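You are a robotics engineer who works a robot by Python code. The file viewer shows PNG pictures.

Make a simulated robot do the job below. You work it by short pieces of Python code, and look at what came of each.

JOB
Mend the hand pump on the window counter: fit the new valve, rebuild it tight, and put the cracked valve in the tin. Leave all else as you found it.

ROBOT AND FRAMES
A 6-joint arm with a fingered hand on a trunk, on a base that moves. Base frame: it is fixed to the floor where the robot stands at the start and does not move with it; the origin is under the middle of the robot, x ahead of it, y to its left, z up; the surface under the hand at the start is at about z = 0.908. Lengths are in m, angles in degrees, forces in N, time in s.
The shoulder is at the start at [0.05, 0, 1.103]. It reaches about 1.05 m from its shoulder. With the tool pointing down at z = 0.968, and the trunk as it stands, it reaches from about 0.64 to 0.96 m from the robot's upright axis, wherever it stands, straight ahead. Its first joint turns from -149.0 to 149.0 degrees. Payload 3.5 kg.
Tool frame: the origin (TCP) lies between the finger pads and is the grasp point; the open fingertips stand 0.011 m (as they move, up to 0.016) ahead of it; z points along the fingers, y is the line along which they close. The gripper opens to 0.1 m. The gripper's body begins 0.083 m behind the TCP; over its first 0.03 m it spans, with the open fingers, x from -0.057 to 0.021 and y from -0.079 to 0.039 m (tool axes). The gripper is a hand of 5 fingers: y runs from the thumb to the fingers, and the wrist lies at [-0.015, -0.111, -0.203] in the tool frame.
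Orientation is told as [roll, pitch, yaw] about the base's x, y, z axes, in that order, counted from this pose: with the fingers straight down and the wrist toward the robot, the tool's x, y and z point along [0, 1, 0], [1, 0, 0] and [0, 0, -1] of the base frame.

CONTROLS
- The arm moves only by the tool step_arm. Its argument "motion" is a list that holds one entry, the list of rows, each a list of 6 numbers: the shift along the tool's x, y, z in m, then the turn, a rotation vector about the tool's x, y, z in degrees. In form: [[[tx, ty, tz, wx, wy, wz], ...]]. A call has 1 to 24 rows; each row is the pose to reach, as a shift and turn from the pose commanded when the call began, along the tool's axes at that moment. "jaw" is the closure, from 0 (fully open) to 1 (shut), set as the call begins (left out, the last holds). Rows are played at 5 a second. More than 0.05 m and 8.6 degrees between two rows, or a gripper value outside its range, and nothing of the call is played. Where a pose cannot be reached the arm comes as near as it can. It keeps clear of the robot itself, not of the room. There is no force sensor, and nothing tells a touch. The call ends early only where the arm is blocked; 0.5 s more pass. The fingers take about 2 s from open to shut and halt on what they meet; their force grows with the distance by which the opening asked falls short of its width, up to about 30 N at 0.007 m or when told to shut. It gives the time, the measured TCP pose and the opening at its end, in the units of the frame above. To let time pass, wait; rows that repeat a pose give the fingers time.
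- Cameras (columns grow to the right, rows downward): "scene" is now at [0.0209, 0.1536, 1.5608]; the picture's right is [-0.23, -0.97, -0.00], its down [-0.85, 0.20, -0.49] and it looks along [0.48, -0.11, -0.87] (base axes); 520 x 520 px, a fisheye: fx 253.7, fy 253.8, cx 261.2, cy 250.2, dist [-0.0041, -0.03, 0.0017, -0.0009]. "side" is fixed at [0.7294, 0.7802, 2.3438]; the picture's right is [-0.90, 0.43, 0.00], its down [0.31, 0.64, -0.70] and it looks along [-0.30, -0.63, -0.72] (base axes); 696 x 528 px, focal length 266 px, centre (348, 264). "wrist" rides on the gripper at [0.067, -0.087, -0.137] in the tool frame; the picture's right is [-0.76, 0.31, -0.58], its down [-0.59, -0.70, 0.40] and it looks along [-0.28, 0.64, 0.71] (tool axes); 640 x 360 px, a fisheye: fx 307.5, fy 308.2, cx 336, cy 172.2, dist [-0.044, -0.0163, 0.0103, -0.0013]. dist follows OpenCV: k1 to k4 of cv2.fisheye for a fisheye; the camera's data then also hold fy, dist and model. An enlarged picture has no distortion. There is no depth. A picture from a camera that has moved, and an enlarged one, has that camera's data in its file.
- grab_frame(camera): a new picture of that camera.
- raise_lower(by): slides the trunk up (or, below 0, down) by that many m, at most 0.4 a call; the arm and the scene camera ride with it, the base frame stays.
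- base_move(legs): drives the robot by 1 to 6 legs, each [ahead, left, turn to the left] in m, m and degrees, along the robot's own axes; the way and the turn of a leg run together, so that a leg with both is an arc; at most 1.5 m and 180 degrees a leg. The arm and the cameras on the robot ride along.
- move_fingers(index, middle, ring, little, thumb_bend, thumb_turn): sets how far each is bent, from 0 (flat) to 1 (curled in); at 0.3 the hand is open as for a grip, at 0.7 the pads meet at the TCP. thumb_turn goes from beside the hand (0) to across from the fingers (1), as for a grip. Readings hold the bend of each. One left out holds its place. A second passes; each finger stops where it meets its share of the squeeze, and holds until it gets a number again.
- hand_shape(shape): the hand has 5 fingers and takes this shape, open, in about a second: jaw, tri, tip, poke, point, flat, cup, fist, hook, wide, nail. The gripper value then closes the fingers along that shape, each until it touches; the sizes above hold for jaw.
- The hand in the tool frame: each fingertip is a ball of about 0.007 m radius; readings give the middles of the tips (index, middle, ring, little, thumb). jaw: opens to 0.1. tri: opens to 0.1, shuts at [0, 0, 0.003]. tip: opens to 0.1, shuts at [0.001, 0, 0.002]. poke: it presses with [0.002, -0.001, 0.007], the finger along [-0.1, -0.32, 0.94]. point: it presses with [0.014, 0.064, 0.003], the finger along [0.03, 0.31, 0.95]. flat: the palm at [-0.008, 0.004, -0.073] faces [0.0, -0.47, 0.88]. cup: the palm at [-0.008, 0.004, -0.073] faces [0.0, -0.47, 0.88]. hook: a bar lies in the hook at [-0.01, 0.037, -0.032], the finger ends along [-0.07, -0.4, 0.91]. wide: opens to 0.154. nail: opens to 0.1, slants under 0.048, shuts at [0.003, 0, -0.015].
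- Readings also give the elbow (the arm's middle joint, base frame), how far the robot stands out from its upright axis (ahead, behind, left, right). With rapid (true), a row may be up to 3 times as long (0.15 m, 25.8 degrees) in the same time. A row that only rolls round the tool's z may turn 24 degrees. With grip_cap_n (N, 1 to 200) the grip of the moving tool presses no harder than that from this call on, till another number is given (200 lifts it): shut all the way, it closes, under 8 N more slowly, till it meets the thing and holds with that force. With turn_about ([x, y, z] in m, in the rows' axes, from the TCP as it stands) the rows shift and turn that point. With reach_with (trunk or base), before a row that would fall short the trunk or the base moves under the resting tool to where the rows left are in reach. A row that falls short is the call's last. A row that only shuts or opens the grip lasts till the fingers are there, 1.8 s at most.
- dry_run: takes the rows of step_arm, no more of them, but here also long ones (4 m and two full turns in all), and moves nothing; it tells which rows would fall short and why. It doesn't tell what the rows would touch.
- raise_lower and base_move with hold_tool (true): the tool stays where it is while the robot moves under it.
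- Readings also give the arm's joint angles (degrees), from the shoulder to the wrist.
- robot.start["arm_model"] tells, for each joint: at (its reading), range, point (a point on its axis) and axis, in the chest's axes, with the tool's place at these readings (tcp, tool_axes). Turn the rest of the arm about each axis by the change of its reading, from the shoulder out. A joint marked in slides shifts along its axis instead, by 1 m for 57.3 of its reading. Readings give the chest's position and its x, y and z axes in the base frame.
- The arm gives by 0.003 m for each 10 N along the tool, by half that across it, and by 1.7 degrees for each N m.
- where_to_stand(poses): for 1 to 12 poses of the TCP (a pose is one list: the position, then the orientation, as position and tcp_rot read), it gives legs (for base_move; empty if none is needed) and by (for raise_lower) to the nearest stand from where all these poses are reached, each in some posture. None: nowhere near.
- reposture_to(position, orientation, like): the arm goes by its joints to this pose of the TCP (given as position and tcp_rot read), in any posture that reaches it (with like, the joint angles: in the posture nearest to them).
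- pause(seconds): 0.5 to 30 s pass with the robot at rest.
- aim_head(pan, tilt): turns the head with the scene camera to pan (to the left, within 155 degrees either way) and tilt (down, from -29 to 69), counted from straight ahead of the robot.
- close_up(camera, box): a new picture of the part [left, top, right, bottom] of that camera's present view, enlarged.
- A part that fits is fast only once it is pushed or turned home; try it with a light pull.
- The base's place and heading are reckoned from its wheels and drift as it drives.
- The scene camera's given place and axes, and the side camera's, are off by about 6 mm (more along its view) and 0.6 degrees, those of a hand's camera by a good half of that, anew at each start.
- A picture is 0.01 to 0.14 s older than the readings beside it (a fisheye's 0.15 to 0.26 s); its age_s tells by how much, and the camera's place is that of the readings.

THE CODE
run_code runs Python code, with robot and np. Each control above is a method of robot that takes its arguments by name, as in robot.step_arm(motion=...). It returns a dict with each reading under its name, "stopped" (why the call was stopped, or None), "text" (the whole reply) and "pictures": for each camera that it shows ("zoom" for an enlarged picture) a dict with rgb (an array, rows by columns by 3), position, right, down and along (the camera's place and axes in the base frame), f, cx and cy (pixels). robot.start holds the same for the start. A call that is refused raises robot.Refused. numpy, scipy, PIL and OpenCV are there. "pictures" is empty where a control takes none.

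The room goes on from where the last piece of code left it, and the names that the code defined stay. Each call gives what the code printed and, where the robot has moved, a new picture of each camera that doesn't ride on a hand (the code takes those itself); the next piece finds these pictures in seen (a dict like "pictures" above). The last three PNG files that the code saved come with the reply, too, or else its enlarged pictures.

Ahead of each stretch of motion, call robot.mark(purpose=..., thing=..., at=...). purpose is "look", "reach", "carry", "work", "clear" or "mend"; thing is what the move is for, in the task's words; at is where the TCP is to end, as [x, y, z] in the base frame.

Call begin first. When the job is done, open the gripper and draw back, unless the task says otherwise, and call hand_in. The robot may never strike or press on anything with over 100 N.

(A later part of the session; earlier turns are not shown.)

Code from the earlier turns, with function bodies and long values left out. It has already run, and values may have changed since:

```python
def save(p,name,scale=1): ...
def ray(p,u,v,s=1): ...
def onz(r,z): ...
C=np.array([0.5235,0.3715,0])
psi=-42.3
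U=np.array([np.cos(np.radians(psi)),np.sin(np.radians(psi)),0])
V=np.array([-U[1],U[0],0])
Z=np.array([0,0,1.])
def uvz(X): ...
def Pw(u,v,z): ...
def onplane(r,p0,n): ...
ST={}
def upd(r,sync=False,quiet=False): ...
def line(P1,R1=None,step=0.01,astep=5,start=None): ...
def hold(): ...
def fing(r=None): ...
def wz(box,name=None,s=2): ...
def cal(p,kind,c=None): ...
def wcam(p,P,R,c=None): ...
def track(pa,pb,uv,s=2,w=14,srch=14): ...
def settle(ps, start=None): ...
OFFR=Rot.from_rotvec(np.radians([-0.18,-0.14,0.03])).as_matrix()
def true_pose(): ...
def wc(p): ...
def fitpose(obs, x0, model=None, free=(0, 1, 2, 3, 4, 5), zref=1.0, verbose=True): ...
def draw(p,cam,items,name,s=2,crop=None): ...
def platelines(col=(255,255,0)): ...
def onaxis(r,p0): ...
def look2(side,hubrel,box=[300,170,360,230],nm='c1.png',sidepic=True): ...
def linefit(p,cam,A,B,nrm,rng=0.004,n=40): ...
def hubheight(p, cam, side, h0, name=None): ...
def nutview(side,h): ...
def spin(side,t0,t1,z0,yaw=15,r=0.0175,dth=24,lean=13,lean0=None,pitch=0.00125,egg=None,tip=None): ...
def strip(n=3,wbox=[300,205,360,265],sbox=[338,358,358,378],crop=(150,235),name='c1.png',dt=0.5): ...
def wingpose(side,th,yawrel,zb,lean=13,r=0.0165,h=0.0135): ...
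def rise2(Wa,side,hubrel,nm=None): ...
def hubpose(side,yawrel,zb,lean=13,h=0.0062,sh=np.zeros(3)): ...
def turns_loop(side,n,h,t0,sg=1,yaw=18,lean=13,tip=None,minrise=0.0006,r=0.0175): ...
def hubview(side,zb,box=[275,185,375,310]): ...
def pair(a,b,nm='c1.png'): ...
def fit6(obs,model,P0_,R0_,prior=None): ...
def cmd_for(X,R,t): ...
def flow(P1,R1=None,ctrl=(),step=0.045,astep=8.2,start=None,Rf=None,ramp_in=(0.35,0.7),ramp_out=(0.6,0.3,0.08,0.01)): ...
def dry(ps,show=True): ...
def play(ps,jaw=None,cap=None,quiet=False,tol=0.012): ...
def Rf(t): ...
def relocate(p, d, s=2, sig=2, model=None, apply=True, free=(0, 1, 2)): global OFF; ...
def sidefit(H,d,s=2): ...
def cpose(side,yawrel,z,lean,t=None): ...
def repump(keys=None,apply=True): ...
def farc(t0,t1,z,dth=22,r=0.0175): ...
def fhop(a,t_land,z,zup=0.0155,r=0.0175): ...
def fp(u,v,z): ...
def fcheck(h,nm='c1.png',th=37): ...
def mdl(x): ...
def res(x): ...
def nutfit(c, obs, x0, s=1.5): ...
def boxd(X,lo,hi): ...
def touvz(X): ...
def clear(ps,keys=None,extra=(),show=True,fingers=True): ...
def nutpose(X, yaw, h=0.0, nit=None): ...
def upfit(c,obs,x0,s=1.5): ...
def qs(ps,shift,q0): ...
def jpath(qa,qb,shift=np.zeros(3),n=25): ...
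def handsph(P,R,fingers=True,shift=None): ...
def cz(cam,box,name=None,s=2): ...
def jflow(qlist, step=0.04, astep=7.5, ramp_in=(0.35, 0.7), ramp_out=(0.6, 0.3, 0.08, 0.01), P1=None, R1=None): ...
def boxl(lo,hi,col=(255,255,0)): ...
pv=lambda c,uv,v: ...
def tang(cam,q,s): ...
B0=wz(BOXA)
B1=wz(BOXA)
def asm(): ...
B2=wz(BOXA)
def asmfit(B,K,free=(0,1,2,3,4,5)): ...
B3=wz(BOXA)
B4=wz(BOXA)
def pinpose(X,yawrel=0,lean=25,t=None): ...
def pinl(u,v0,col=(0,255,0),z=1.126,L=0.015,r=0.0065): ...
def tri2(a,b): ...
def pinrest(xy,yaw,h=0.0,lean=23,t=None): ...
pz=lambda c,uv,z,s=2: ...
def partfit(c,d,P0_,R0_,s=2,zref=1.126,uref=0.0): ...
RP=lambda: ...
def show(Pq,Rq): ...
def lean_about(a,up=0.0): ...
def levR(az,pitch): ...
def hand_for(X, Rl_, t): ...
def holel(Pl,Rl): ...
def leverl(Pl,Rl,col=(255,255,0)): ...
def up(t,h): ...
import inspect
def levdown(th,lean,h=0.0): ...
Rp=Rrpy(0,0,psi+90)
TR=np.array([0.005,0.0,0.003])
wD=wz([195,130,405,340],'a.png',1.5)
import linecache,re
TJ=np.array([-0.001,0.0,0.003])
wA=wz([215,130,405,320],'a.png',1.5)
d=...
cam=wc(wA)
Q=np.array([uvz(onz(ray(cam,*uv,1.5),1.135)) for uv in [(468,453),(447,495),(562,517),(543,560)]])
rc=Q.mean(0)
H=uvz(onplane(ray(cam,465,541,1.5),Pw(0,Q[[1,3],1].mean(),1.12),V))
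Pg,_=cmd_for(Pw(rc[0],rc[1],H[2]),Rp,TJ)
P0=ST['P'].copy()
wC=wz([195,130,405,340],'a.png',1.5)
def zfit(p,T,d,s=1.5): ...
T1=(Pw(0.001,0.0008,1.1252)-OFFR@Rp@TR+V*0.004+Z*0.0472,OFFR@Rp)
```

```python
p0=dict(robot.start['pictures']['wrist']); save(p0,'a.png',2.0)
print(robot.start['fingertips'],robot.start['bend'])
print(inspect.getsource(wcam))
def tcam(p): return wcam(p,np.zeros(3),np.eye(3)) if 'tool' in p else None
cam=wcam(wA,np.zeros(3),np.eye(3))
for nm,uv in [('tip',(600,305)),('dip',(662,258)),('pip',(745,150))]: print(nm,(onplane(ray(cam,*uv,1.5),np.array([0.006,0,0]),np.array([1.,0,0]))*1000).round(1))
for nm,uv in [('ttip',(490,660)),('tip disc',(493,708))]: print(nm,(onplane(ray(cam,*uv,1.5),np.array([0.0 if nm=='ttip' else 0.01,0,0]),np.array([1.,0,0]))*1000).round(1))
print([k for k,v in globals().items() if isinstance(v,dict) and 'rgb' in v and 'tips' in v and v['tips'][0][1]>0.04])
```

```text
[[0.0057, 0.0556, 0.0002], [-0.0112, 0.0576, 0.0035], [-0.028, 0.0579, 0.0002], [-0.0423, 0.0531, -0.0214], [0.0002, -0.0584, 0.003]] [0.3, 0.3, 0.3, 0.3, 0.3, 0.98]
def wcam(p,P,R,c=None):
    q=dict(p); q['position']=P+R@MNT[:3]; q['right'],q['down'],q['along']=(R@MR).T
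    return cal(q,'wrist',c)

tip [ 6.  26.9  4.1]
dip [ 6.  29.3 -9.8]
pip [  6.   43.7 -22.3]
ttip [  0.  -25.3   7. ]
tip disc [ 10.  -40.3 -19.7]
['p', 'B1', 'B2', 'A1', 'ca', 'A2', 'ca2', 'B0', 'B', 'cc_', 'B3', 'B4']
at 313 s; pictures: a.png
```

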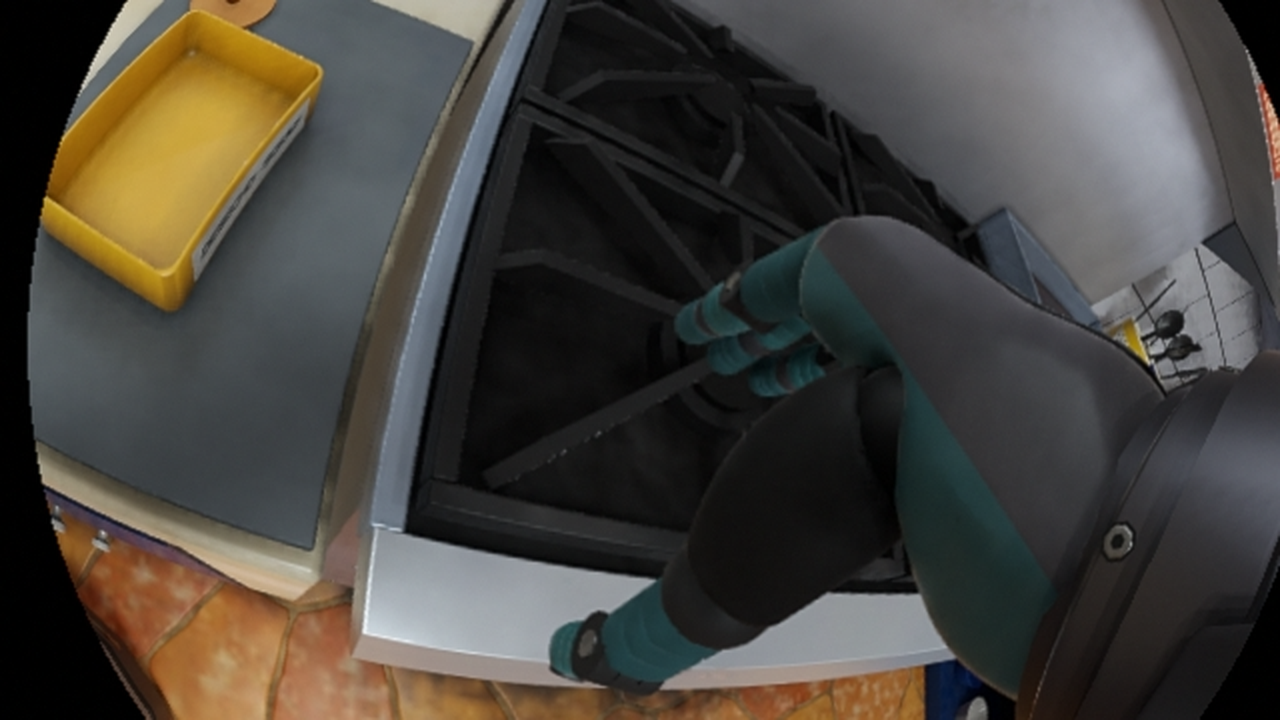

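```python
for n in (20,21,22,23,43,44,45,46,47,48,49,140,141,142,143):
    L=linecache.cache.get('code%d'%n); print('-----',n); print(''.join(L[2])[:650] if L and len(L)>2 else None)
save(B1,'a.png',1.3); save(B3,'b.png',1.3)
print(B0['tips']*1000,B1['tips']*1000,B2['tips']*1000,B3['tips']*1000,B4['tips']*1000)
```

```text
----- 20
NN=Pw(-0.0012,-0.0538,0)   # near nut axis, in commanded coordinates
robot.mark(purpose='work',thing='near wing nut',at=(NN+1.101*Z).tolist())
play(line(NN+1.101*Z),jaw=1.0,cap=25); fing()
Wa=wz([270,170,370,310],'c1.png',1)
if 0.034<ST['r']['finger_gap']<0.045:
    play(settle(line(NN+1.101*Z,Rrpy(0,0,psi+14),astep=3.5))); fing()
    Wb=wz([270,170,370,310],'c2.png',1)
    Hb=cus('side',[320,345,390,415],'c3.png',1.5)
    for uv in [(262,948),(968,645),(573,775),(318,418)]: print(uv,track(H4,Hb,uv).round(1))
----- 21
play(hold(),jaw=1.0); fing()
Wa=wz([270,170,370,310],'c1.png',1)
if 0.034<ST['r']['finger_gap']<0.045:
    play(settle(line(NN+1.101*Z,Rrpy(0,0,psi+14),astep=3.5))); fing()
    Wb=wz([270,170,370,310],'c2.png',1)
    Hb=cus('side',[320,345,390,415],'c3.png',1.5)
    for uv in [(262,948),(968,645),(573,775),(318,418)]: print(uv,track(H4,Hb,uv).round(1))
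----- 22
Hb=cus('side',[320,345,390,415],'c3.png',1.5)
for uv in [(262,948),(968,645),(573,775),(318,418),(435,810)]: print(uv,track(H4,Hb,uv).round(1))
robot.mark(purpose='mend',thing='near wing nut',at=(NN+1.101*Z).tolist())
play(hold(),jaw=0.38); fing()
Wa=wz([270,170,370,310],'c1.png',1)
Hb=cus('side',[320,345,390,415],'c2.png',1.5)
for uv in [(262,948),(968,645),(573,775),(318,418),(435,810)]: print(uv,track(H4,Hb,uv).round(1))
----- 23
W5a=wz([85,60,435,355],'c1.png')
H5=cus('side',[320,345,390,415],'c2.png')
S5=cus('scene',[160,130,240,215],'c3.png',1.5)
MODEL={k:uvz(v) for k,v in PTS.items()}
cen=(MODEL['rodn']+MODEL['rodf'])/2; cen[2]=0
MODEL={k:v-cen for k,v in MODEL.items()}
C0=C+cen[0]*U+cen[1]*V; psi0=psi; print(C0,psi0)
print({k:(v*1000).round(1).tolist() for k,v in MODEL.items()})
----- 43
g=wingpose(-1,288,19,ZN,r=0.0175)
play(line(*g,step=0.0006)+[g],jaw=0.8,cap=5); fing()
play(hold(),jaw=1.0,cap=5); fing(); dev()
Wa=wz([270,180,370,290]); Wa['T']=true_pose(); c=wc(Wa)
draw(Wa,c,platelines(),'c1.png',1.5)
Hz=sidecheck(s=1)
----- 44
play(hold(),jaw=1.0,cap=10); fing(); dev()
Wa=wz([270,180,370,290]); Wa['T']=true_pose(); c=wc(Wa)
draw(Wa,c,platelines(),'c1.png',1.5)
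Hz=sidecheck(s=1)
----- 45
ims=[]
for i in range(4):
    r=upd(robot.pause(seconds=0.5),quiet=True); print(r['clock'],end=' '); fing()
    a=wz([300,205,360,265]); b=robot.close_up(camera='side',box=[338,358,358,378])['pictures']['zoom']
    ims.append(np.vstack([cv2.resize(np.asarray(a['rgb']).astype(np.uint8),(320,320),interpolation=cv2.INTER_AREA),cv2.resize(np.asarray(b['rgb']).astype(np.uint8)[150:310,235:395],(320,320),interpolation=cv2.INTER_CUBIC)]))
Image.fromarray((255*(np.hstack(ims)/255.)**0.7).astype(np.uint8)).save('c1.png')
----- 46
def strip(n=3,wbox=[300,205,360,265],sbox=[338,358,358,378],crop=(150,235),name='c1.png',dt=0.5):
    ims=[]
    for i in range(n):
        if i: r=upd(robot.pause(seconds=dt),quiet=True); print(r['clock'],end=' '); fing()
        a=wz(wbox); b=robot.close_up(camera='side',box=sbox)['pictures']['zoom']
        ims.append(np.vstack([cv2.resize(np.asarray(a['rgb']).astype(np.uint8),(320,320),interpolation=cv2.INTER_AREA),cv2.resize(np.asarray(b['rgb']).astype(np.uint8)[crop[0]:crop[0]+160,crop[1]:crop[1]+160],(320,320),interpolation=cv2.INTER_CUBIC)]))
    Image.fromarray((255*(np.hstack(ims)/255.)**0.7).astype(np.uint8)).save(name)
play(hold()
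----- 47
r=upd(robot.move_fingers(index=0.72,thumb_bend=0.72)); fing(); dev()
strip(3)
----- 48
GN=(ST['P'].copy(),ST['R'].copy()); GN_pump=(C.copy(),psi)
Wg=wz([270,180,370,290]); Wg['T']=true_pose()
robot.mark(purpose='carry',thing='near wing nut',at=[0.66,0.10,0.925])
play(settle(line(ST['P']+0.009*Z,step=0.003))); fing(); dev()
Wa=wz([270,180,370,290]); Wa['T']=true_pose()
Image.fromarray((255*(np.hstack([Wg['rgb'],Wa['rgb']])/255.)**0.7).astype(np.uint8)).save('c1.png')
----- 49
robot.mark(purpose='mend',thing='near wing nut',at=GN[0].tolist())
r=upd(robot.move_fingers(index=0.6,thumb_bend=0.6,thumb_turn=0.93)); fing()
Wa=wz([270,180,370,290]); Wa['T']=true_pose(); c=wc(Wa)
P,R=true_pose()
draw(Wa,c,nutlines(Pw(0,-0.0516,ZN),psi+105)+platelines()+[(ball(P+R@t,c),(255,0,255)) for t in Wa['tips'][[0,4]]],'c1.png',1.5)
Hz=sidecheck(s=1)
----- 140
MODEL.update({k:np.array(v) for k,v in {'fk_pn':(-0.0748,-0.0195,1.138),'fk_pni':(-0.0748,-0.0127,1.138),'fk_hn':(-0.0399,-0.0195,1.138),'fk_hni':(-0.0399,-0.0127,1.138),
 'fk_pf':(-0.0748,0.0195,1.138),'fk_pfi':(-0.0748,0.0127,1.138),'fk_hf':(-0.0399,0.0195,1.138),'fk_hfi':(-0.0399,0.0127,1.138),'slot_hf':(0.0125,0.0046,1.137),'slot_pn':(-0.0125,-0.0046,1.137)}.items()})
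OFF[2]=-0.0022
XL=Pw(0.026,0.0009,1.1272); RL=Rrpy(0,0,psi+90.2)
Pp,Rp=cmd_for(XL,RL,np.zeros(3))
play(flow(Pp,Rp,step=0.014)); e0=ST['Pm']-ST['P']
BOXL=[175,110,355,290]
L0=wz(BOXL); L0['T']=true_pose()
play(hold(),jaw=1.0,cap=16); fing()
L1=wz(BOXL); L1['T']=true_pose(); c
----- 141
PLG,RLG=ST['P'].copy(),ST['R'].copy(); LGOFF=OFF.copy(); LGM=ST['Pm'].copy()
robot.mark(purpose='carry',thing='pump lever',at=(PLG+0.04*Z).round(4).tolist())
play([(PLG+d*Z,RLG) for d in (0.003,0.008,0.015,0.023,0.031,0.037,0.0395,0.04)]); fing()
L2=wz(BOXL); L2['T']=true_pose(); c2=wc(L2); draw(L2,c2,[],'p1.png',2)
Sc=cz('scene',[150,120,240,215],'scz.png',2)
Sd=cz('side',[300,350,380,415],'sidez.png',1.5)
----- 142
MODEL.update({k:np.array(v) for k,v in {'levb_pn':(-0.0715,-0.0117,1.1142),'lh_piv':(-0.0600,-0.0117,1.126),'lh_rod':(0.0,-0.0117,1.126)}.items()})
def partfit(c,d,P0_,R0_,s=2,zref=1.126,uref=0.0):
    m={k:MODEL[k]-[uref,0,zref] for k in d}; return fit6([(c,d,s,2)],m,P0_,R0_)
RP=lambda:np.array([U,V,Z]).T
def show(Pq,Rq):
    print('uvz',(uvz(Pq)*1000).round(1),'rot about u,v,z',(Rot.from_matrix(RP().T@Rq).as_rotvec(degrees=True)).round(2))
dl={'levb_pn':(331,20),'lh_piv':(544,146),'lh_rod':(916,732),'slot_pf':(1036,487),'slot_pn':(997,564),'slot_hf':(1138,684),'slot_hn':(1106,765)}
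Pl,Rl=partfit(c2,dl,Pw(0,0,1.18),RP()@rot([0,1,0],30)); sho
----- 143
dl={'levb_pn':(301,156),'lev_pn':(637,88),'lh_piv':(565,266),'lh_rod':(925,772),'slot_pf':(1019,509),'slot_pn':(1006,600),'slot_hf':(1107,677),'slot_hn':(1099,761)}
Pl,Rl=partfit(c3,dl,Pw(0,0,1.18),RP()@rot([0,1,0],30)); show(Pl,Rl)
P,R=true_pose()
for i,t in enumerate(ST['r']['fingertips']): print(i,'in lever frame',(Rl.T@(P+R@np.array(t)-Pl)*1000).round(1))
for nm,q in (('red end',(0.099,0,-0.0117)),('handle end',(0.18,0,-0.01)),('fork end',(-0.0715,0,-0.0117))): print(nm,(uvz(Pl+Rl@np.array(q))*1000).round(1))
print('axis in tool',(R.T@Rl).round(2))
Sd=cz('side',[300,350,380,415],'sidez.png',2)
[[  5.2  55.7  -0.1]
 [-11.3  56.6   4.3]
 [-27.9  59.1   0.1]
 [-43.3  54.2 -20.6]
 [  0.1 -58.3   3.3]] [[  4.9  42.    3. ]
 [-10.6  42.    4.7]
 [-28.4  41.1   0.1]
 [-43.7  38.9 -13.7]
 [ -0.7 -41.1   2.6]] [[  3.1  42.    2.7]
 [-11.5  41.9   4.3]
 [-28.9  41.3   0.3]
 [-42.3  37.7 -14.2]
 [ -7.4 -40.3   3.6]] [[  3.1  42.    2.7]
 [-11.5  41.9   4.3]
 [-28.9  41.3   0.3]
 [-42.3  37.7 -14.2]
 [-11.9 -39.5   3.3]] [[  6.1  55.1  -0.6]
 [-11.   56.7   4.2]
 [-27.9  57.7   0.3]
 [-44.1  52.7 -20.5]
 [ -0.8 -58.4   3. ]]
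at 313 s; pictures: a.png, b.png
```

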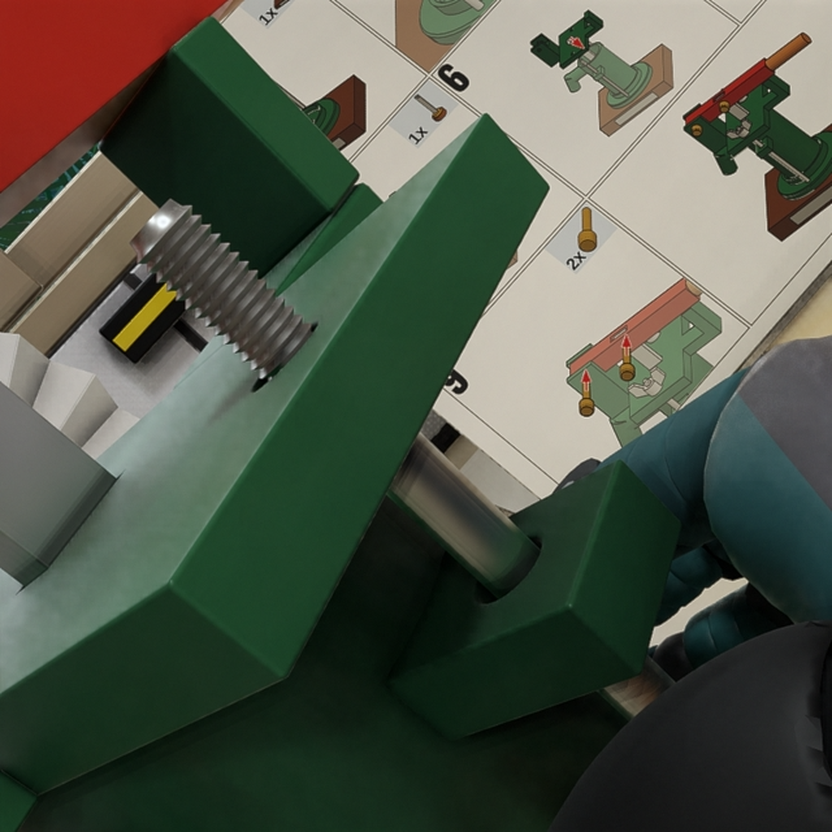

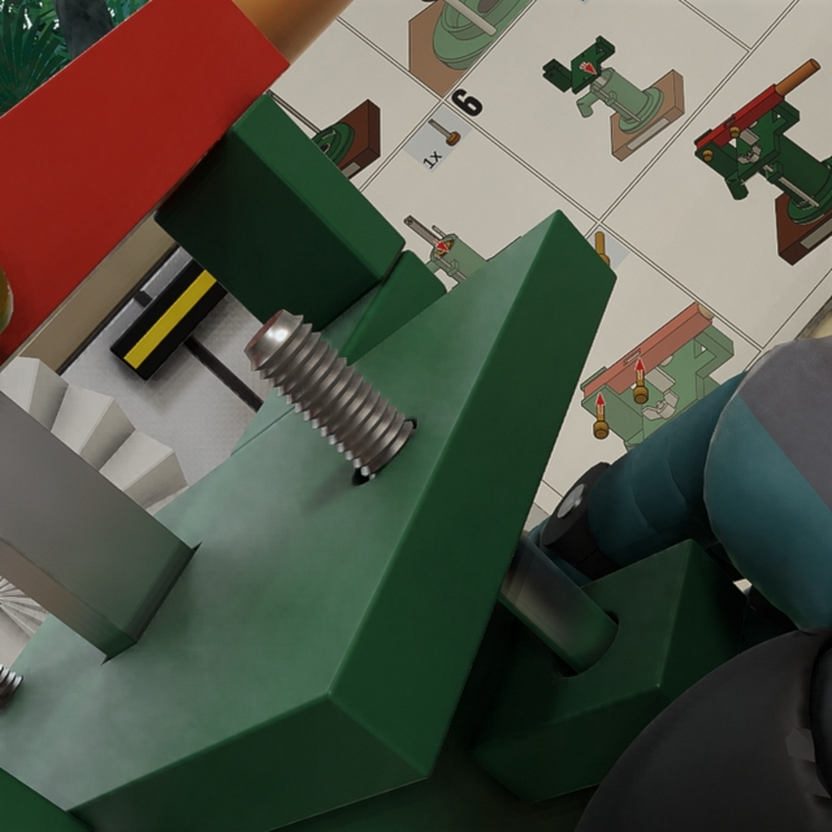

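```python
robot.mark(purpose='mend',thing='piston rod',at=P0.round(3).tolist())
upd(robot.hand_shape(shape='tri')); fing()
cam=wc(wC)
Q=np.array([uvz(onz(ray(cam,*uv,1.5),1.135)) for uv in [(434,447),(416,479),(506,492),(489,526)]]); print((Q*1000).round(1))
print([ (uvz(onz(ray(cam,*uv,1.5),1.0984))*1000).round(1) for uv in [(483,333),(256,774)]])
ps=flow(P0+Z*0.026,Rp,step=0.014)
play(ps,jaw=0.72); fing()
wA=wz([215,130,405,320],'a.png',1.5)
```

```text
t 313.9 stop None pos [0.5263 0.3366 1.1947] rpy [0.0, 0.0, 61.7] gap 0.0967 err mm [-1.2  0.9 -0.5] deg [0.   0.   0.25] q [-18.8 106.2   0.   11.2   5.3 -69.6  -8.3] chest z 1.2101
gap 0.0967 bend [0.34, 0.32, 0.92, 0.93, 0.3, 1.0] tips [[8.2, 50.9, 1.9], [-9.2, 54.9, 3.2], [-23.0, -16.7, -36.9], [-33.0, -17.1, -44.1], [-0.4, -54.6, 4.2]]
[[  -8.8    4.1 1135. ]
 [  -9.1   -3.1 1135. ]
 [   8.5    4.3 1135. ]
 [   8.1   -3.3 1135. ]]
[array([   0.4,   51.6, 1098.4]), array([   0.2,  -51.4, 1098.4])]
t 315.8 stop None pos [0.5266 0.3358 1.1568] rpy [0.0, 0.0, 61.7] gap 0.0271 err mm [-0.9  0.1  0.6] deg [0.   0.   0.25] q [-18.9 103.    0.   10.6   5.5 -66.4  -8.6] chest z 1.2101
gap 0.0271 bend [0.6, 0.6, 0.94, 0.96, 0.59, 1.0] tips [[8.9, 19.8, 3.3], [-8.9, 19.9, 2.7], [-23.8, -16.2, -41.0], [-32.9, -16.8, -49.7], [-0.3, -20.6, 2.2]]
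at 316 s; pictures: scene, side, a.png
```

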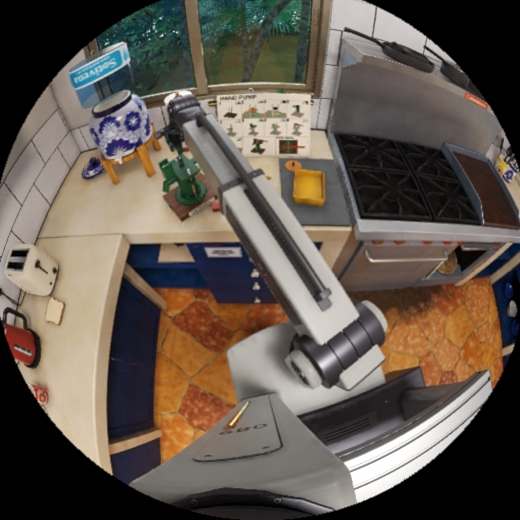

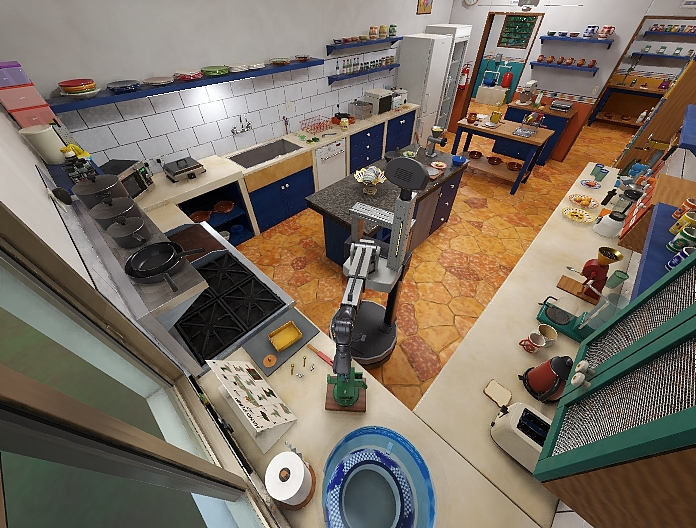

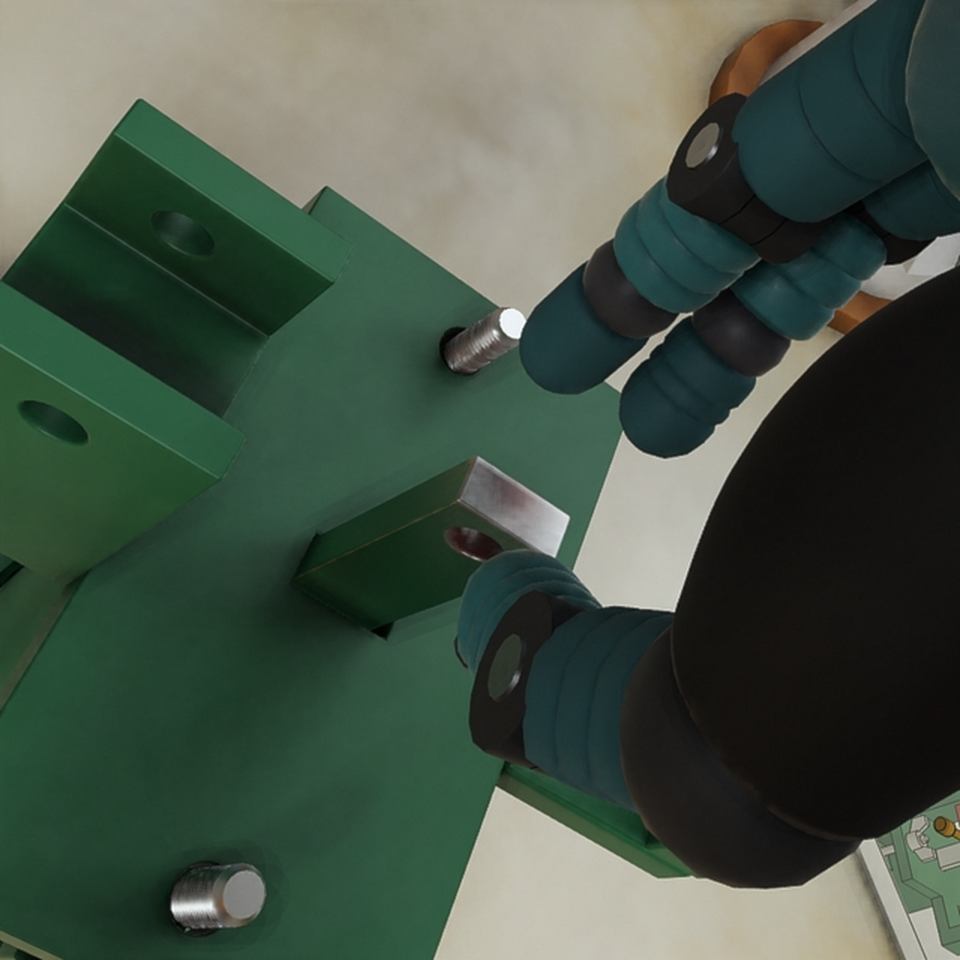

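```python
wA['T']=true_pose(); cam=wc(wA)
Q=np.array([uvz(onz(ray(cam,*uv,1.5),1.135)) for uv in [(477,457),(457,499),(570,517)]]); print((Q*1000).round(1))
print([ (uvz(onz(ray(cam,*uv,1.5),1.0984))*1000).round(1) for uv in [(512,323),(244,894)]])
rc=(Q[1]+Q[2])/2; print(rc)
Pg,_=cmd_for(Pw(rc[0],rc[1],1.117),Rp,np.array([0,0,0.003])); print(Pg-ST['P'])
play(settle(line(Pg,Rp,step=0.014)),jaw=0.8); fing()
w0=wz([235,130,405,300]); w0['T']=true_pose(); e0=ST['Pm']-ST['P']
play(hold(),jaw=1.0,cap=200); fing()
w1=wz([235,130,405,300],'a.png',1.5); w1['T']=true_pose()
```

```text
[[  -8.8    4.2 1135. ]
 [  -8.9   -3.  1135. ]
 [   8.4    4.6 1135. ]]
[array([   0.3,   51.8, 1098.4]), array([   0.4,  -51.3, 1098.4])]
[-0.0003  0.0008  1.135 ]
[ 0.0013  0.0003 -0.0353]
t 317.0 stop None pos [0.5285 0.3359 1.1202] rpy [0.0, 0.1, 61.7] gap 0.018 err mm [-0.3 -0.1 -0.7] deg [-0.09  0.05  0.25] q [-18.7 100.    0.   10.3   5.7 -63.4  -9.1] chest z 1.2101
gap 0.018 bend [0.61, 0.62, 0.94, 0.96, 0.62, 1.0] tips [[7.9, 18.0, 3.5], [-8.7, 17.3, 3.9], [-23.8, -16.2, -41.0], [-33.1, -16.3, -48.9], [-0.3, -17.1, 2.6]]
t 318.5 stop None pos [0.5281 0.3357 1.1199] rpy [-0.1, 0.0, 61.8] gap 0.0 err mm [-0.7 -0.3 -1. ] deg [-0.05 -0.09  0.35] q [-18.8  99.9   0.   10.3   5.7 -63.4  -9.2] chest z 1.2101
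gap 0.0 bend [0.72, 0.68, 0.97, 1.0, 0.69, 1.0] tips [[12.2, 2.1, -0.3], [-9.6, 9.2, 4.2], [-23.6, -19.1, -46.5], [-31.0, -17.6, -55.3], [0.6, -5.9, 0.9]]
at 319 s; pictures: scene, side, a.png
```

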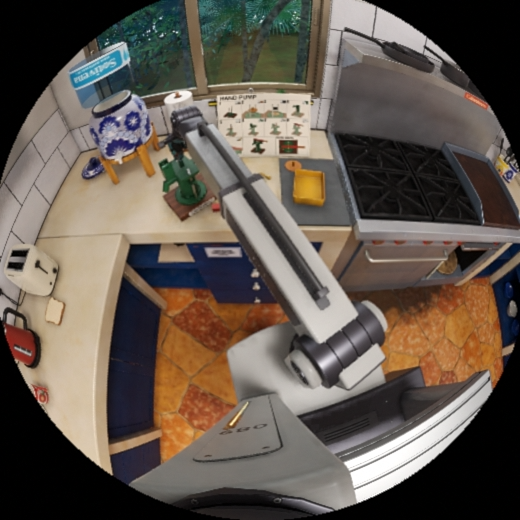

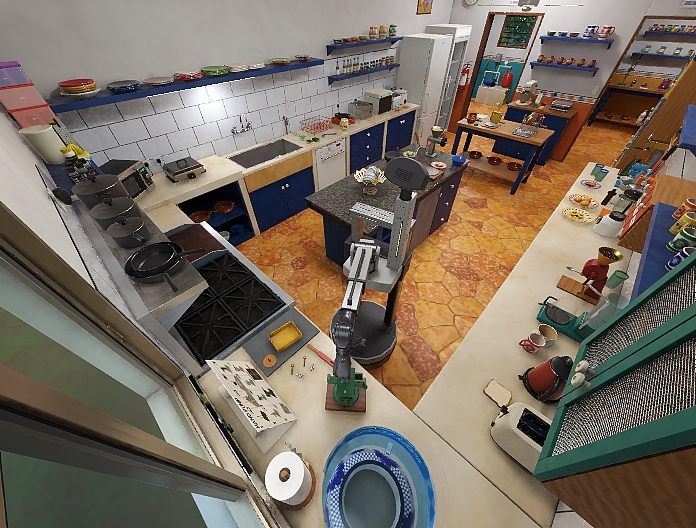

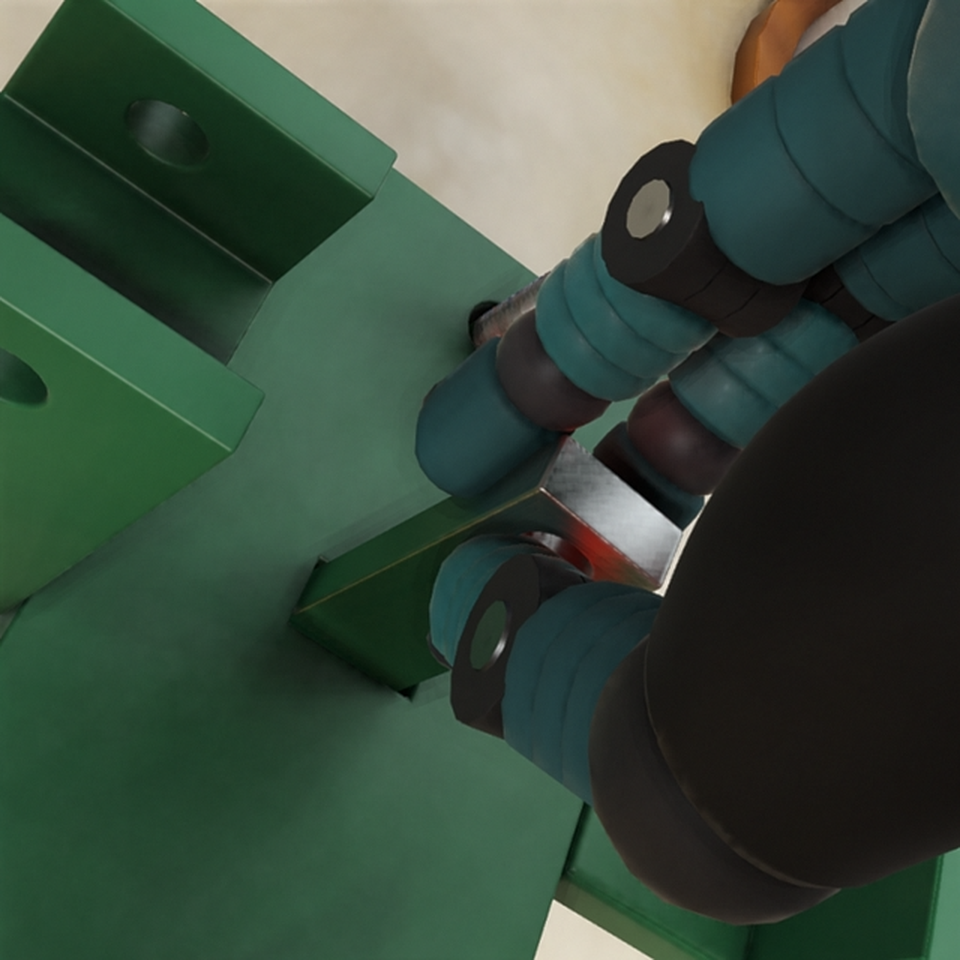

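```python
P0=ST['P'].copy(); BX=[195,130,405,340]
robot.mark(purpose='work',thing='piston with pump head',at=(P0+[0,0,0.1]).round(3).tolist())
play([(P0+Z*h,Rp) for h in (0.004,0.014,0.026,0.036,0.0395,0.04)]); fing()
w2=wz(BX,'a.png',1.5); w2['T']=true_pose()
play([(P0+Z*h,Rp) for h in (0.045,0.05,0.0518,0.052)]); fing()
w3=wz(BX,'b.png',1.5); w3['T']=true_pose()
s3=cz('scene',[150,120,240,225],'c.png',1.5)
```

```text
t 319.9 stop None pos [0.5282 0.3362 1.1595] rpy [0.1, 0.1, 61.9] gap 0.0 err mm [-0.6  0.2 -1.4] deg [-0.04  0.14  0.45] q [-18.7 103.3   0.   10.7   5.6 -66.7  -8.9] chest z 1.2101
gap 0.0 bend [0.72, 0.68, 1.0, 1.0, 0.69, 1.0] tips [[8.5, 2.1, 0.8], [-9.9, 9.9, 4.4], [-23.0, -19.9, -54.3], [-32.1, -17.3, -61.0], [-1.7, -5.9, 0.7]]
t 321.2 stop None pos [0.5282 0.3362 1.1716] rpy [0.1, 0.0, 62.0] gap 0.0 err mm [-0.6  0.2 -1.3] deg [0.05 0.09 0.55] q [-18.7 104.3   0.   10.8   5.7 -67.7  -8.9] chest z 1.2101
gap 0.0 bend [0.74, 0.65, 1.0, 1.0, 0.73, 1.0] tips [[9.1, -1.4, -0.3], [-9.4, 11.3, 5.5], [-23.0, -19.9, -54.3], [-31.9, -16.7, -62.0], [1.6, -3.6, 2.0]]
at 321 s; pictures: scene, side, a.png, b.png, c.png
```

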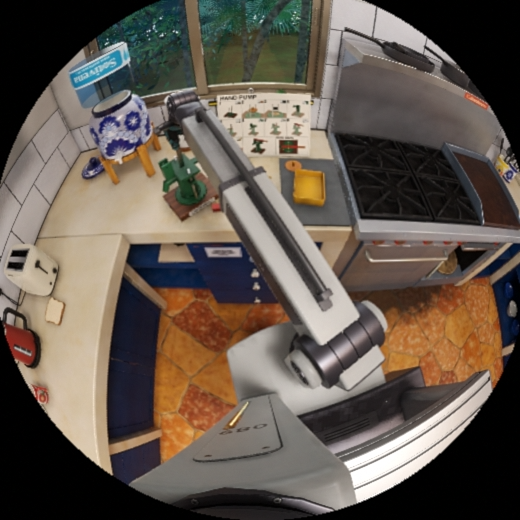

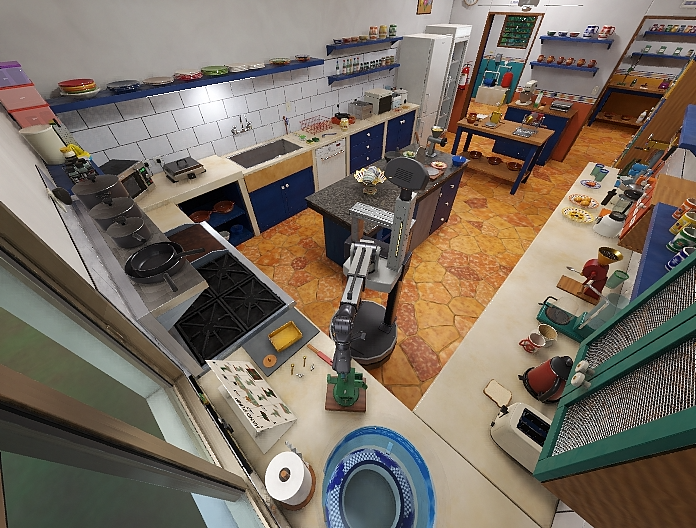

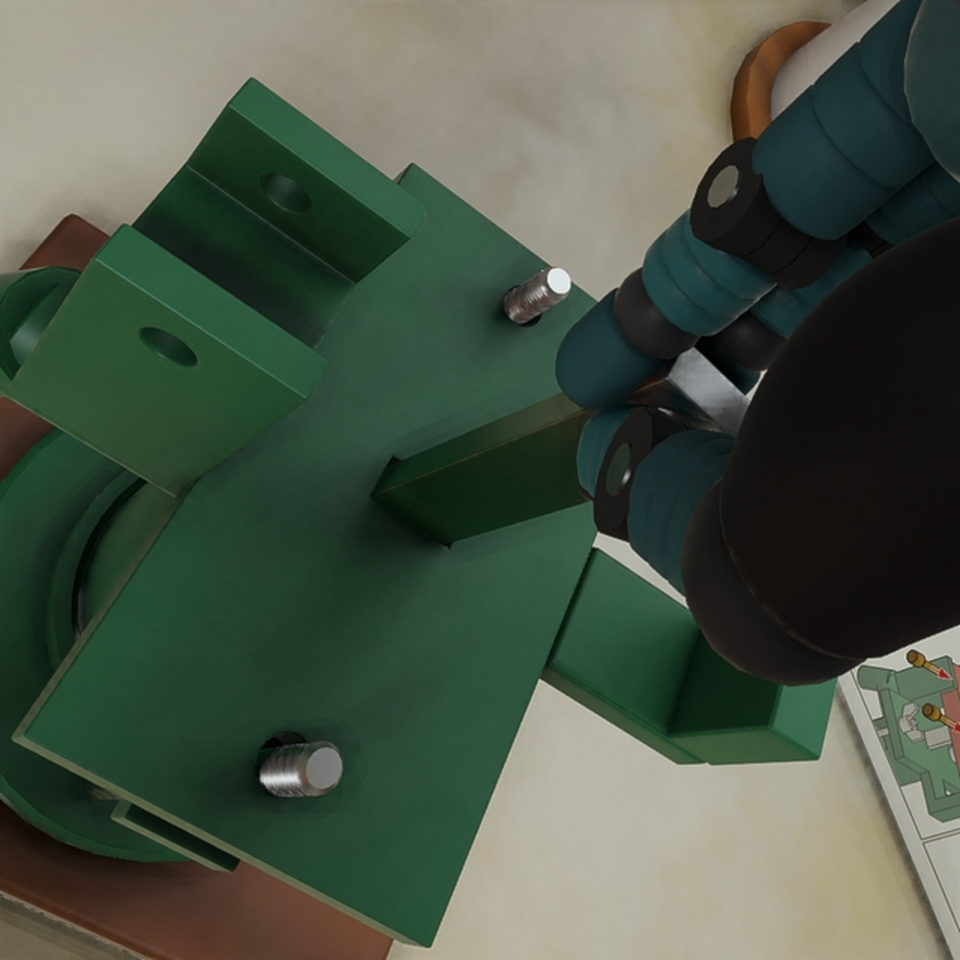

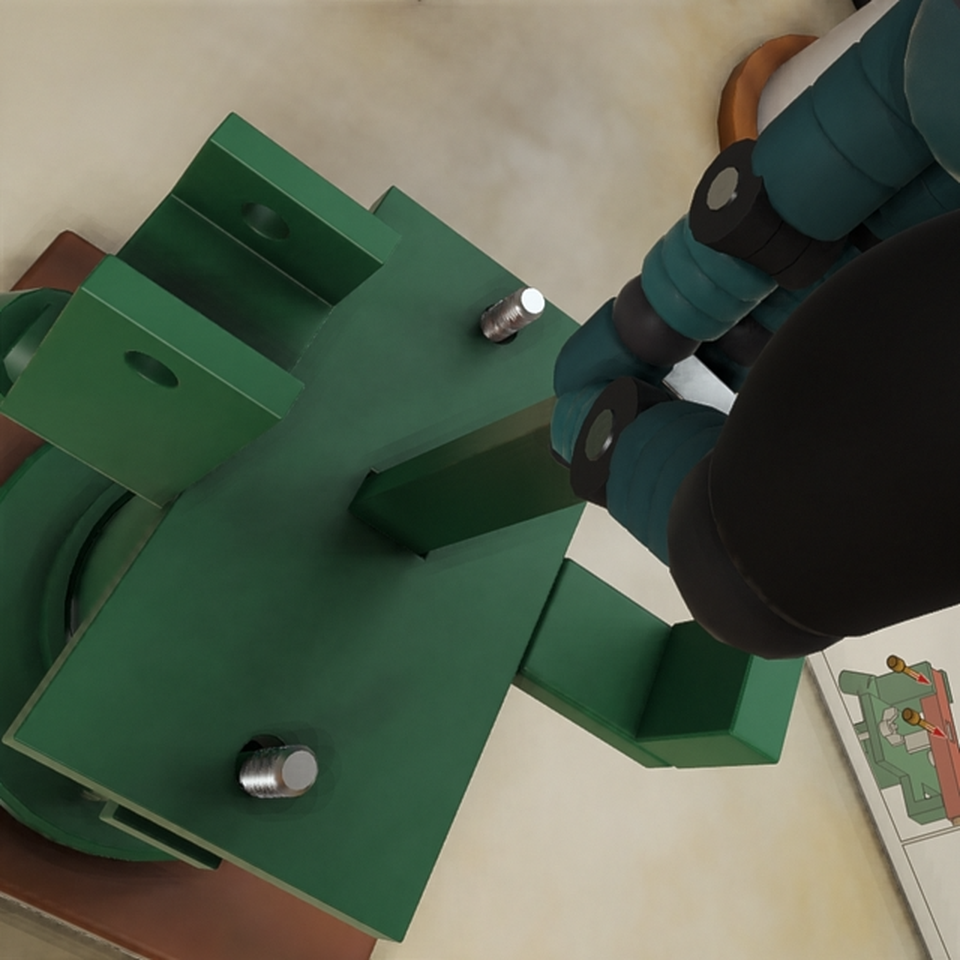

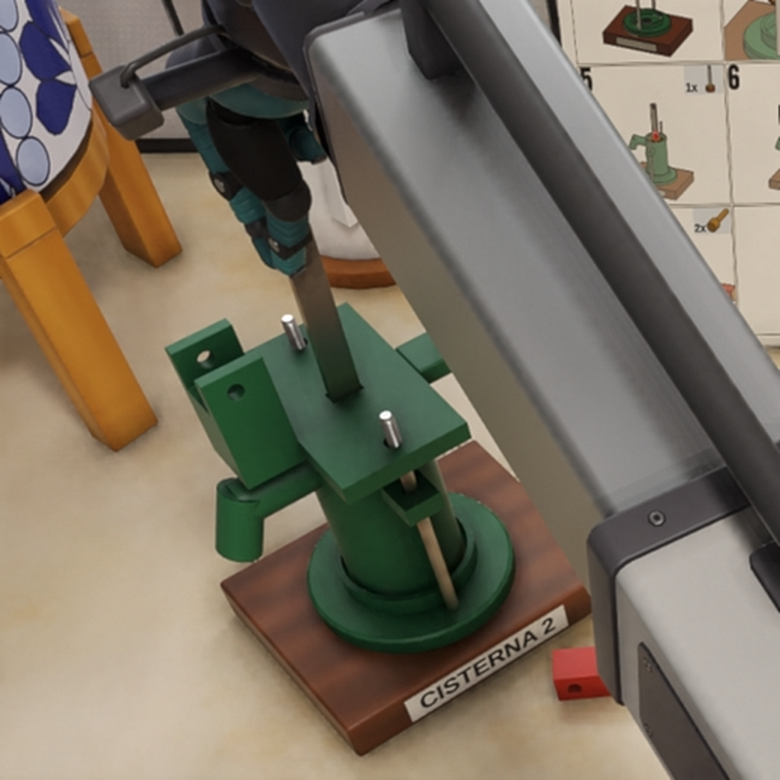

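```python
D2={'pl_pf':(411,163),'pl_pn':(21,733),'pl_hn':(431,947),'fk_pf':(251,77),'fk_pfi':(229,104),'fk_hf':(427,210),'fk_hfi':(411,237),'fk_hni':(328,364),'fk_hn':(307,398),'fk_pni':(124,223),'fk_pn':(96,257)}
D3={'pl_pf':(392,185),'pl_pn':(11,734),'pl_hn':(402,941),'fk_pf':(232,112),'fk_pfi':(211,138),'fk_hf':(402,238),'fk_hfi':(385,264),'fk_hni':(304,386),'fk_hn':(283,419),'fk_pni':(109,254),'fk_pn':(82,286)}
for w,D,rods,brd in ((w2,D2,[(558,282),(323,768)],(74,214)),(w3,D3,[(532,302),(299,770)],(64,230))):
    print(zfit(w,w['T'],D)); cam=wc(w)
    Q=[uvz(onz(ray(cam,*uv,1.5),1.0984)) for uv in rods]; print([(q*1000).round(1) for q in Q],np.linalg.norm(Q[0]-Q[1]), (uvz(onz(ray(cam,*brd,1.5),0.930))*1000).round(1))
print(w2['T'][0],w3['T'][0])
for w,uvs in ((w1,[(541,488),(570,436),(682,528),(660,589)]),(w2,[(666,378),(695,348)]),(w3,[(662,381),(693,353)])):
    c=wcam(w,np.zeros(3),np.eye(3))
    print([(onz(ray(c,*uv,1.5),-0.015)*1000).round(1) for uv in uvs])
cs=cal(s3,'scene'); draw(s3,cs,platelines()+boxl([-0.0088,-0.0036,1.08],[0.0088,0.0036,1.187]),'c.png',1.5)
```

```text
(array([-0.3,  1.6,  2.2]), np.float64(-1.22))
[array([   1.3,   53.9, 1098.4]), array([   0.7,  -50.6, 1098.4])] 0.10449960071299357 [-97.1  81.8 930. ]
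(array([0.4, 1.9, 1.8]), np.float64(-1.39))
[array([   1.8,   53.4, 1098.4]), array([   1.1,  -50.5, 1098.4])] 0.10390529132370505 [-97.1  80.8 930. ]
[0.5298 0.3387 1.16  ] [0.5298 0.3387 1.172 ]
[array([  9.2,  -2.7, -15. ]), array([  8.3,   4.7, -15. ]), array([ -8.3,   3.6, -15. ]), array([ -8. ,  -4.4, -15. ])]
[array([  4. ,  -1.8, -15. ]), array([  1.2,   5.5, -15. ])]
[array([  4.4,  -2.6, -15. ]), array([  1.2,   4.5, -15. ])]
at 321 s; pictures: c.png
```

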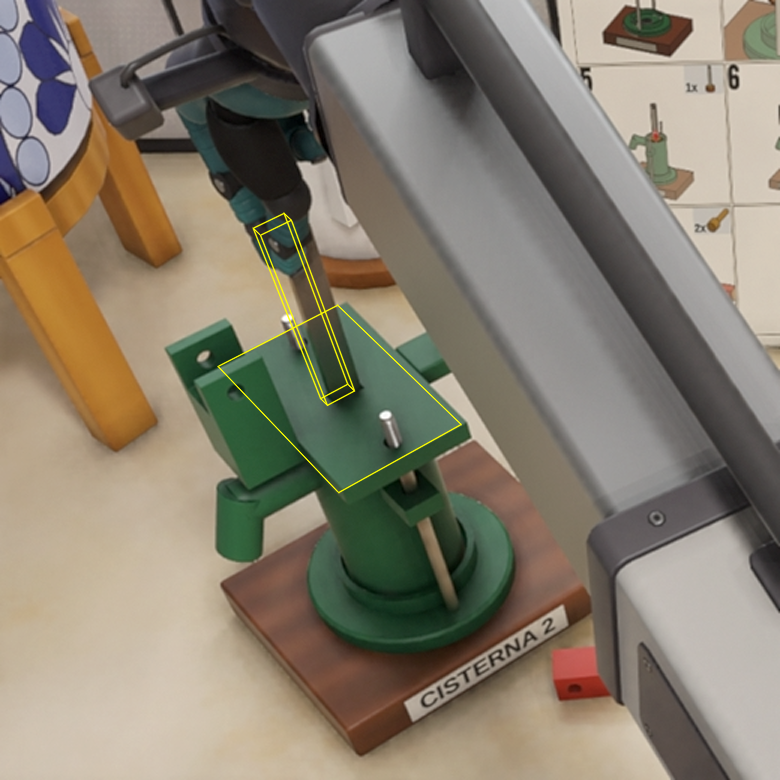

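```python
ims=[]
def gam(a,g=0.7): return (255*(np.asarray(a)/255.)**g).astype(np.uint8)
play([(P0+Z*h,Rp) for h in (0.057,0.0618,0.062)]); fing()
w4=wz(BX,'a.png',1.5); w4['T']=true_pose()
s4=cz('scene',[150,120,240,225],'c.png',1.5)
print(track(s3,s4,(228,320),s=1.5),track(s3,s4,(466,428),s=1.5),track(w3,w4,(680,368),s=1.5,w=10))
```

```text
t 322.0 stop None pos [0.5294 0.337  1.1791] rpy [0.2, 0.1, 61.9] gap 0.0 err mm [ 0.6  1.  -3.8] deg [0.01 0.22 0.45] q [-18.6 105.    0.   11.    5.7 -68.6  -8.8] chest z 1.2095
gap 0.0 bend [0.75, 0.66, 1.0, 1.0, 0.7, 1.0] tips [[5.5, -3.0, -0.4], [-8.4, 8.0, 7.2], [-23.0, -19.9, -54.3], [-31.9, -16.7, -62.0], [1.0, -4.6, 3.5]]
[-0.296  -1.4261] [ 0.4672 -1.4205] [-9.0625 21.    ]
at 322 s; pictures: scene, side, a.png, c.png
```

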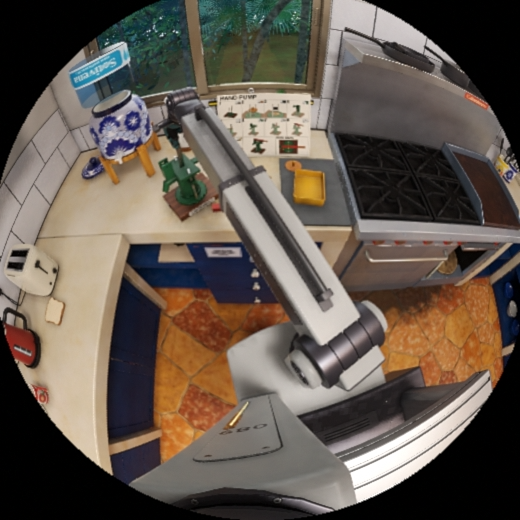

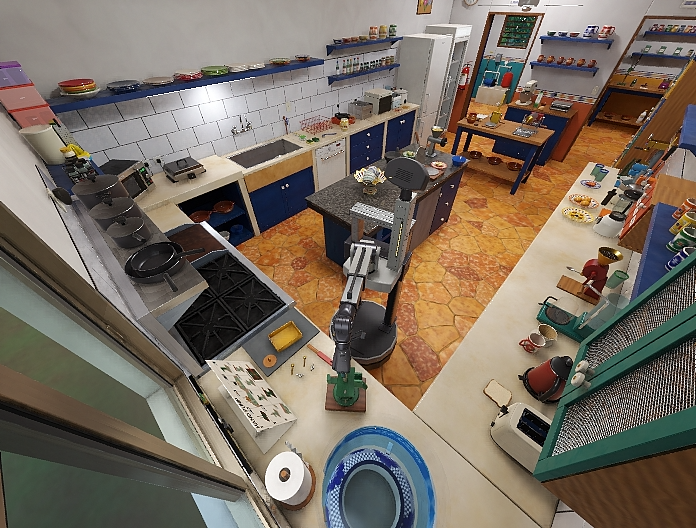

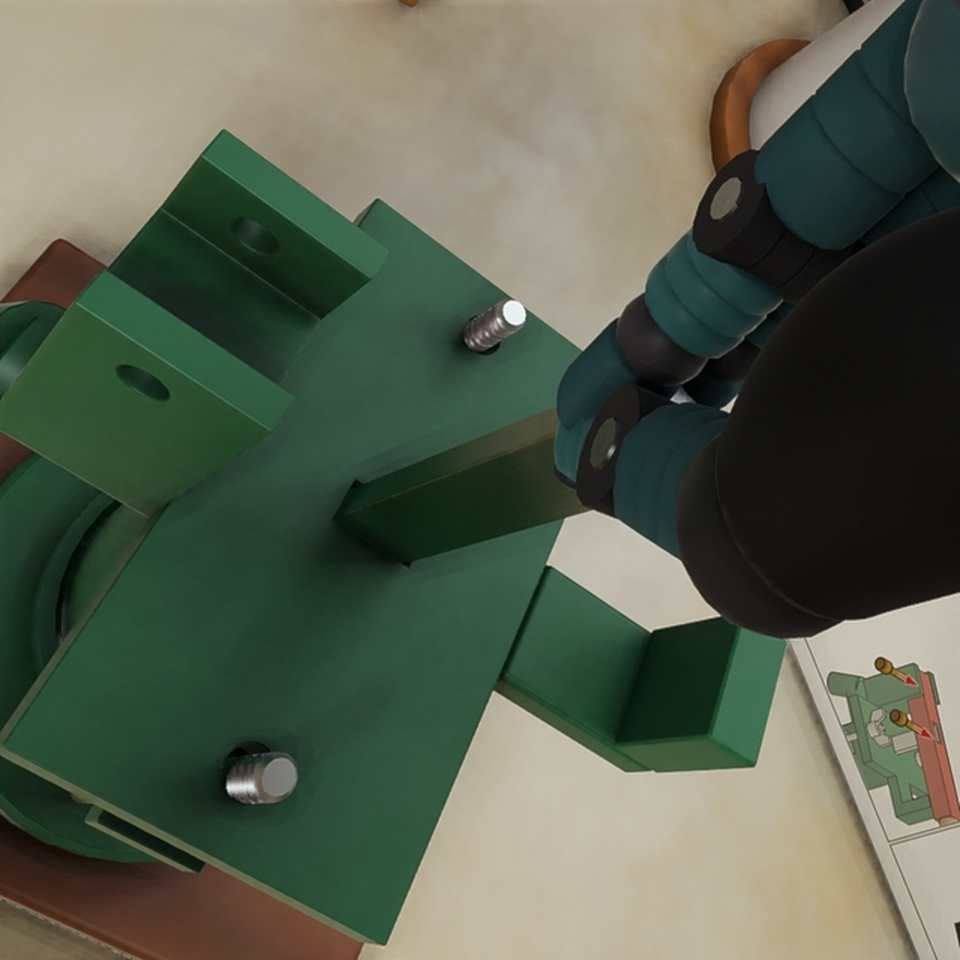

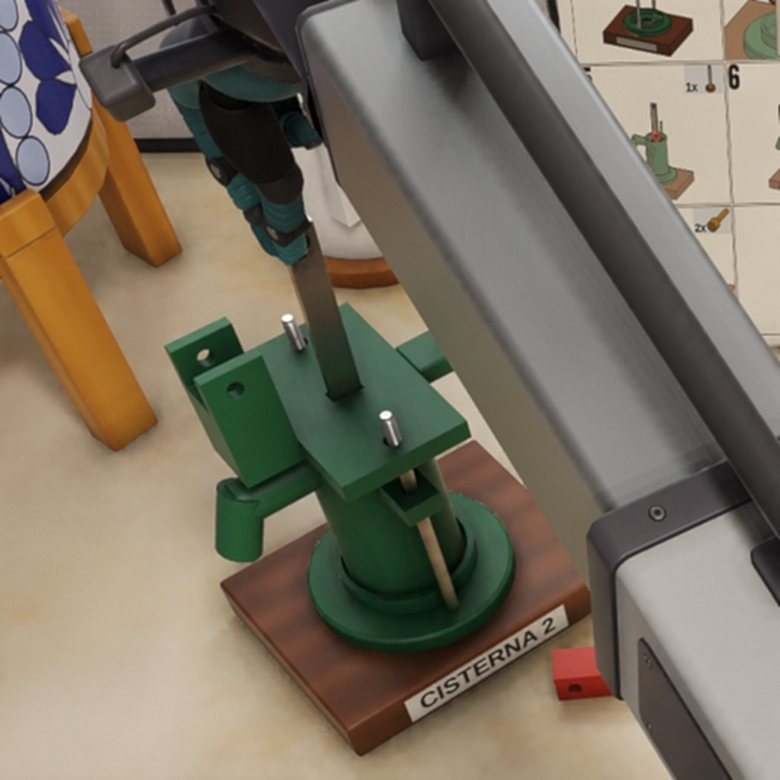

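```python
D4={'pl_pf':(378,198),'pl_pn':(3,749),'pl_hn':(386,946),'fk_pf':(222,128),'fk_pfi':(201,154),'fk_hf':(387,253),'fk_hfi':(370,279),'fk_hni':(292,399),'fk_hn':(272,431),'fk_pni':(102,269),'fk_pn':(75,301)}
for w,D,rods,brd in ((w3,D3,[(532,302),(299,770)],(64,230)),(w4,D4,[(514,314),(279,775)],(58,239))):
    q=dict(w); cam=wc(w)
    x=fitpose([(cam,D,1.5,2)],[C[0],C[1],0,0,0,psi],zref=1.08)
    print(zfit(w,w['T'],D))
    y=fitpose([(cam,{'rodf':rods[0],'rodn':rods[1],'base_pf':brd},1.5,2)],[C[0],C[1],0,0,0,psi],free=(0,1,2))
for uv in [(228,320),(466,428),(345,498),(168,348),(361,754),(222,580),(240,555),(386,415),(288,318),(420,510)]: print(uv,track(s3,s4,uv,s=1.5).round(2))
```

```text
pose [  0.531    0.3394   0.0019   0.2553  -0.1894 -30.0135] rms 0.91 max 2.1
(array([0.4, 1.9, 1.8]), np.float64(-1.39))
pose [  0.531    0.3383   0.0013   0.       0.     -28.5496] rms 0.69 max 1.0
pose [  0.5303   0.3383   0.0063  -0.3759   0.6037 -29.8227] rms 0.7 max 1.6
(array([0.7, 0.9, 6.9]), np.float64(-1.51))
pose [  0.5304   0.3378   0.0039   0.       0.     -28.5496] rms 0.98 max 1.7
(228, 320) [-0.3  -1.43]
(466, 428) [ 0.47 -1.42]
(345, 498) [-0.82 -2.12]
(168, 348) [-0.43 -1.54]
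(361, 754) [-0.03 -0.03]
(222, 580) [-0.09 -0.01]
(240, 555) [-0.43  0.03]
(386, 415) [ 0.1  -0.13]
(288, 318) [ 0.5  -0.27]
(420, 510) [0.02 0.08]
at 322 s; pictures: none, as the robot has not moved
```

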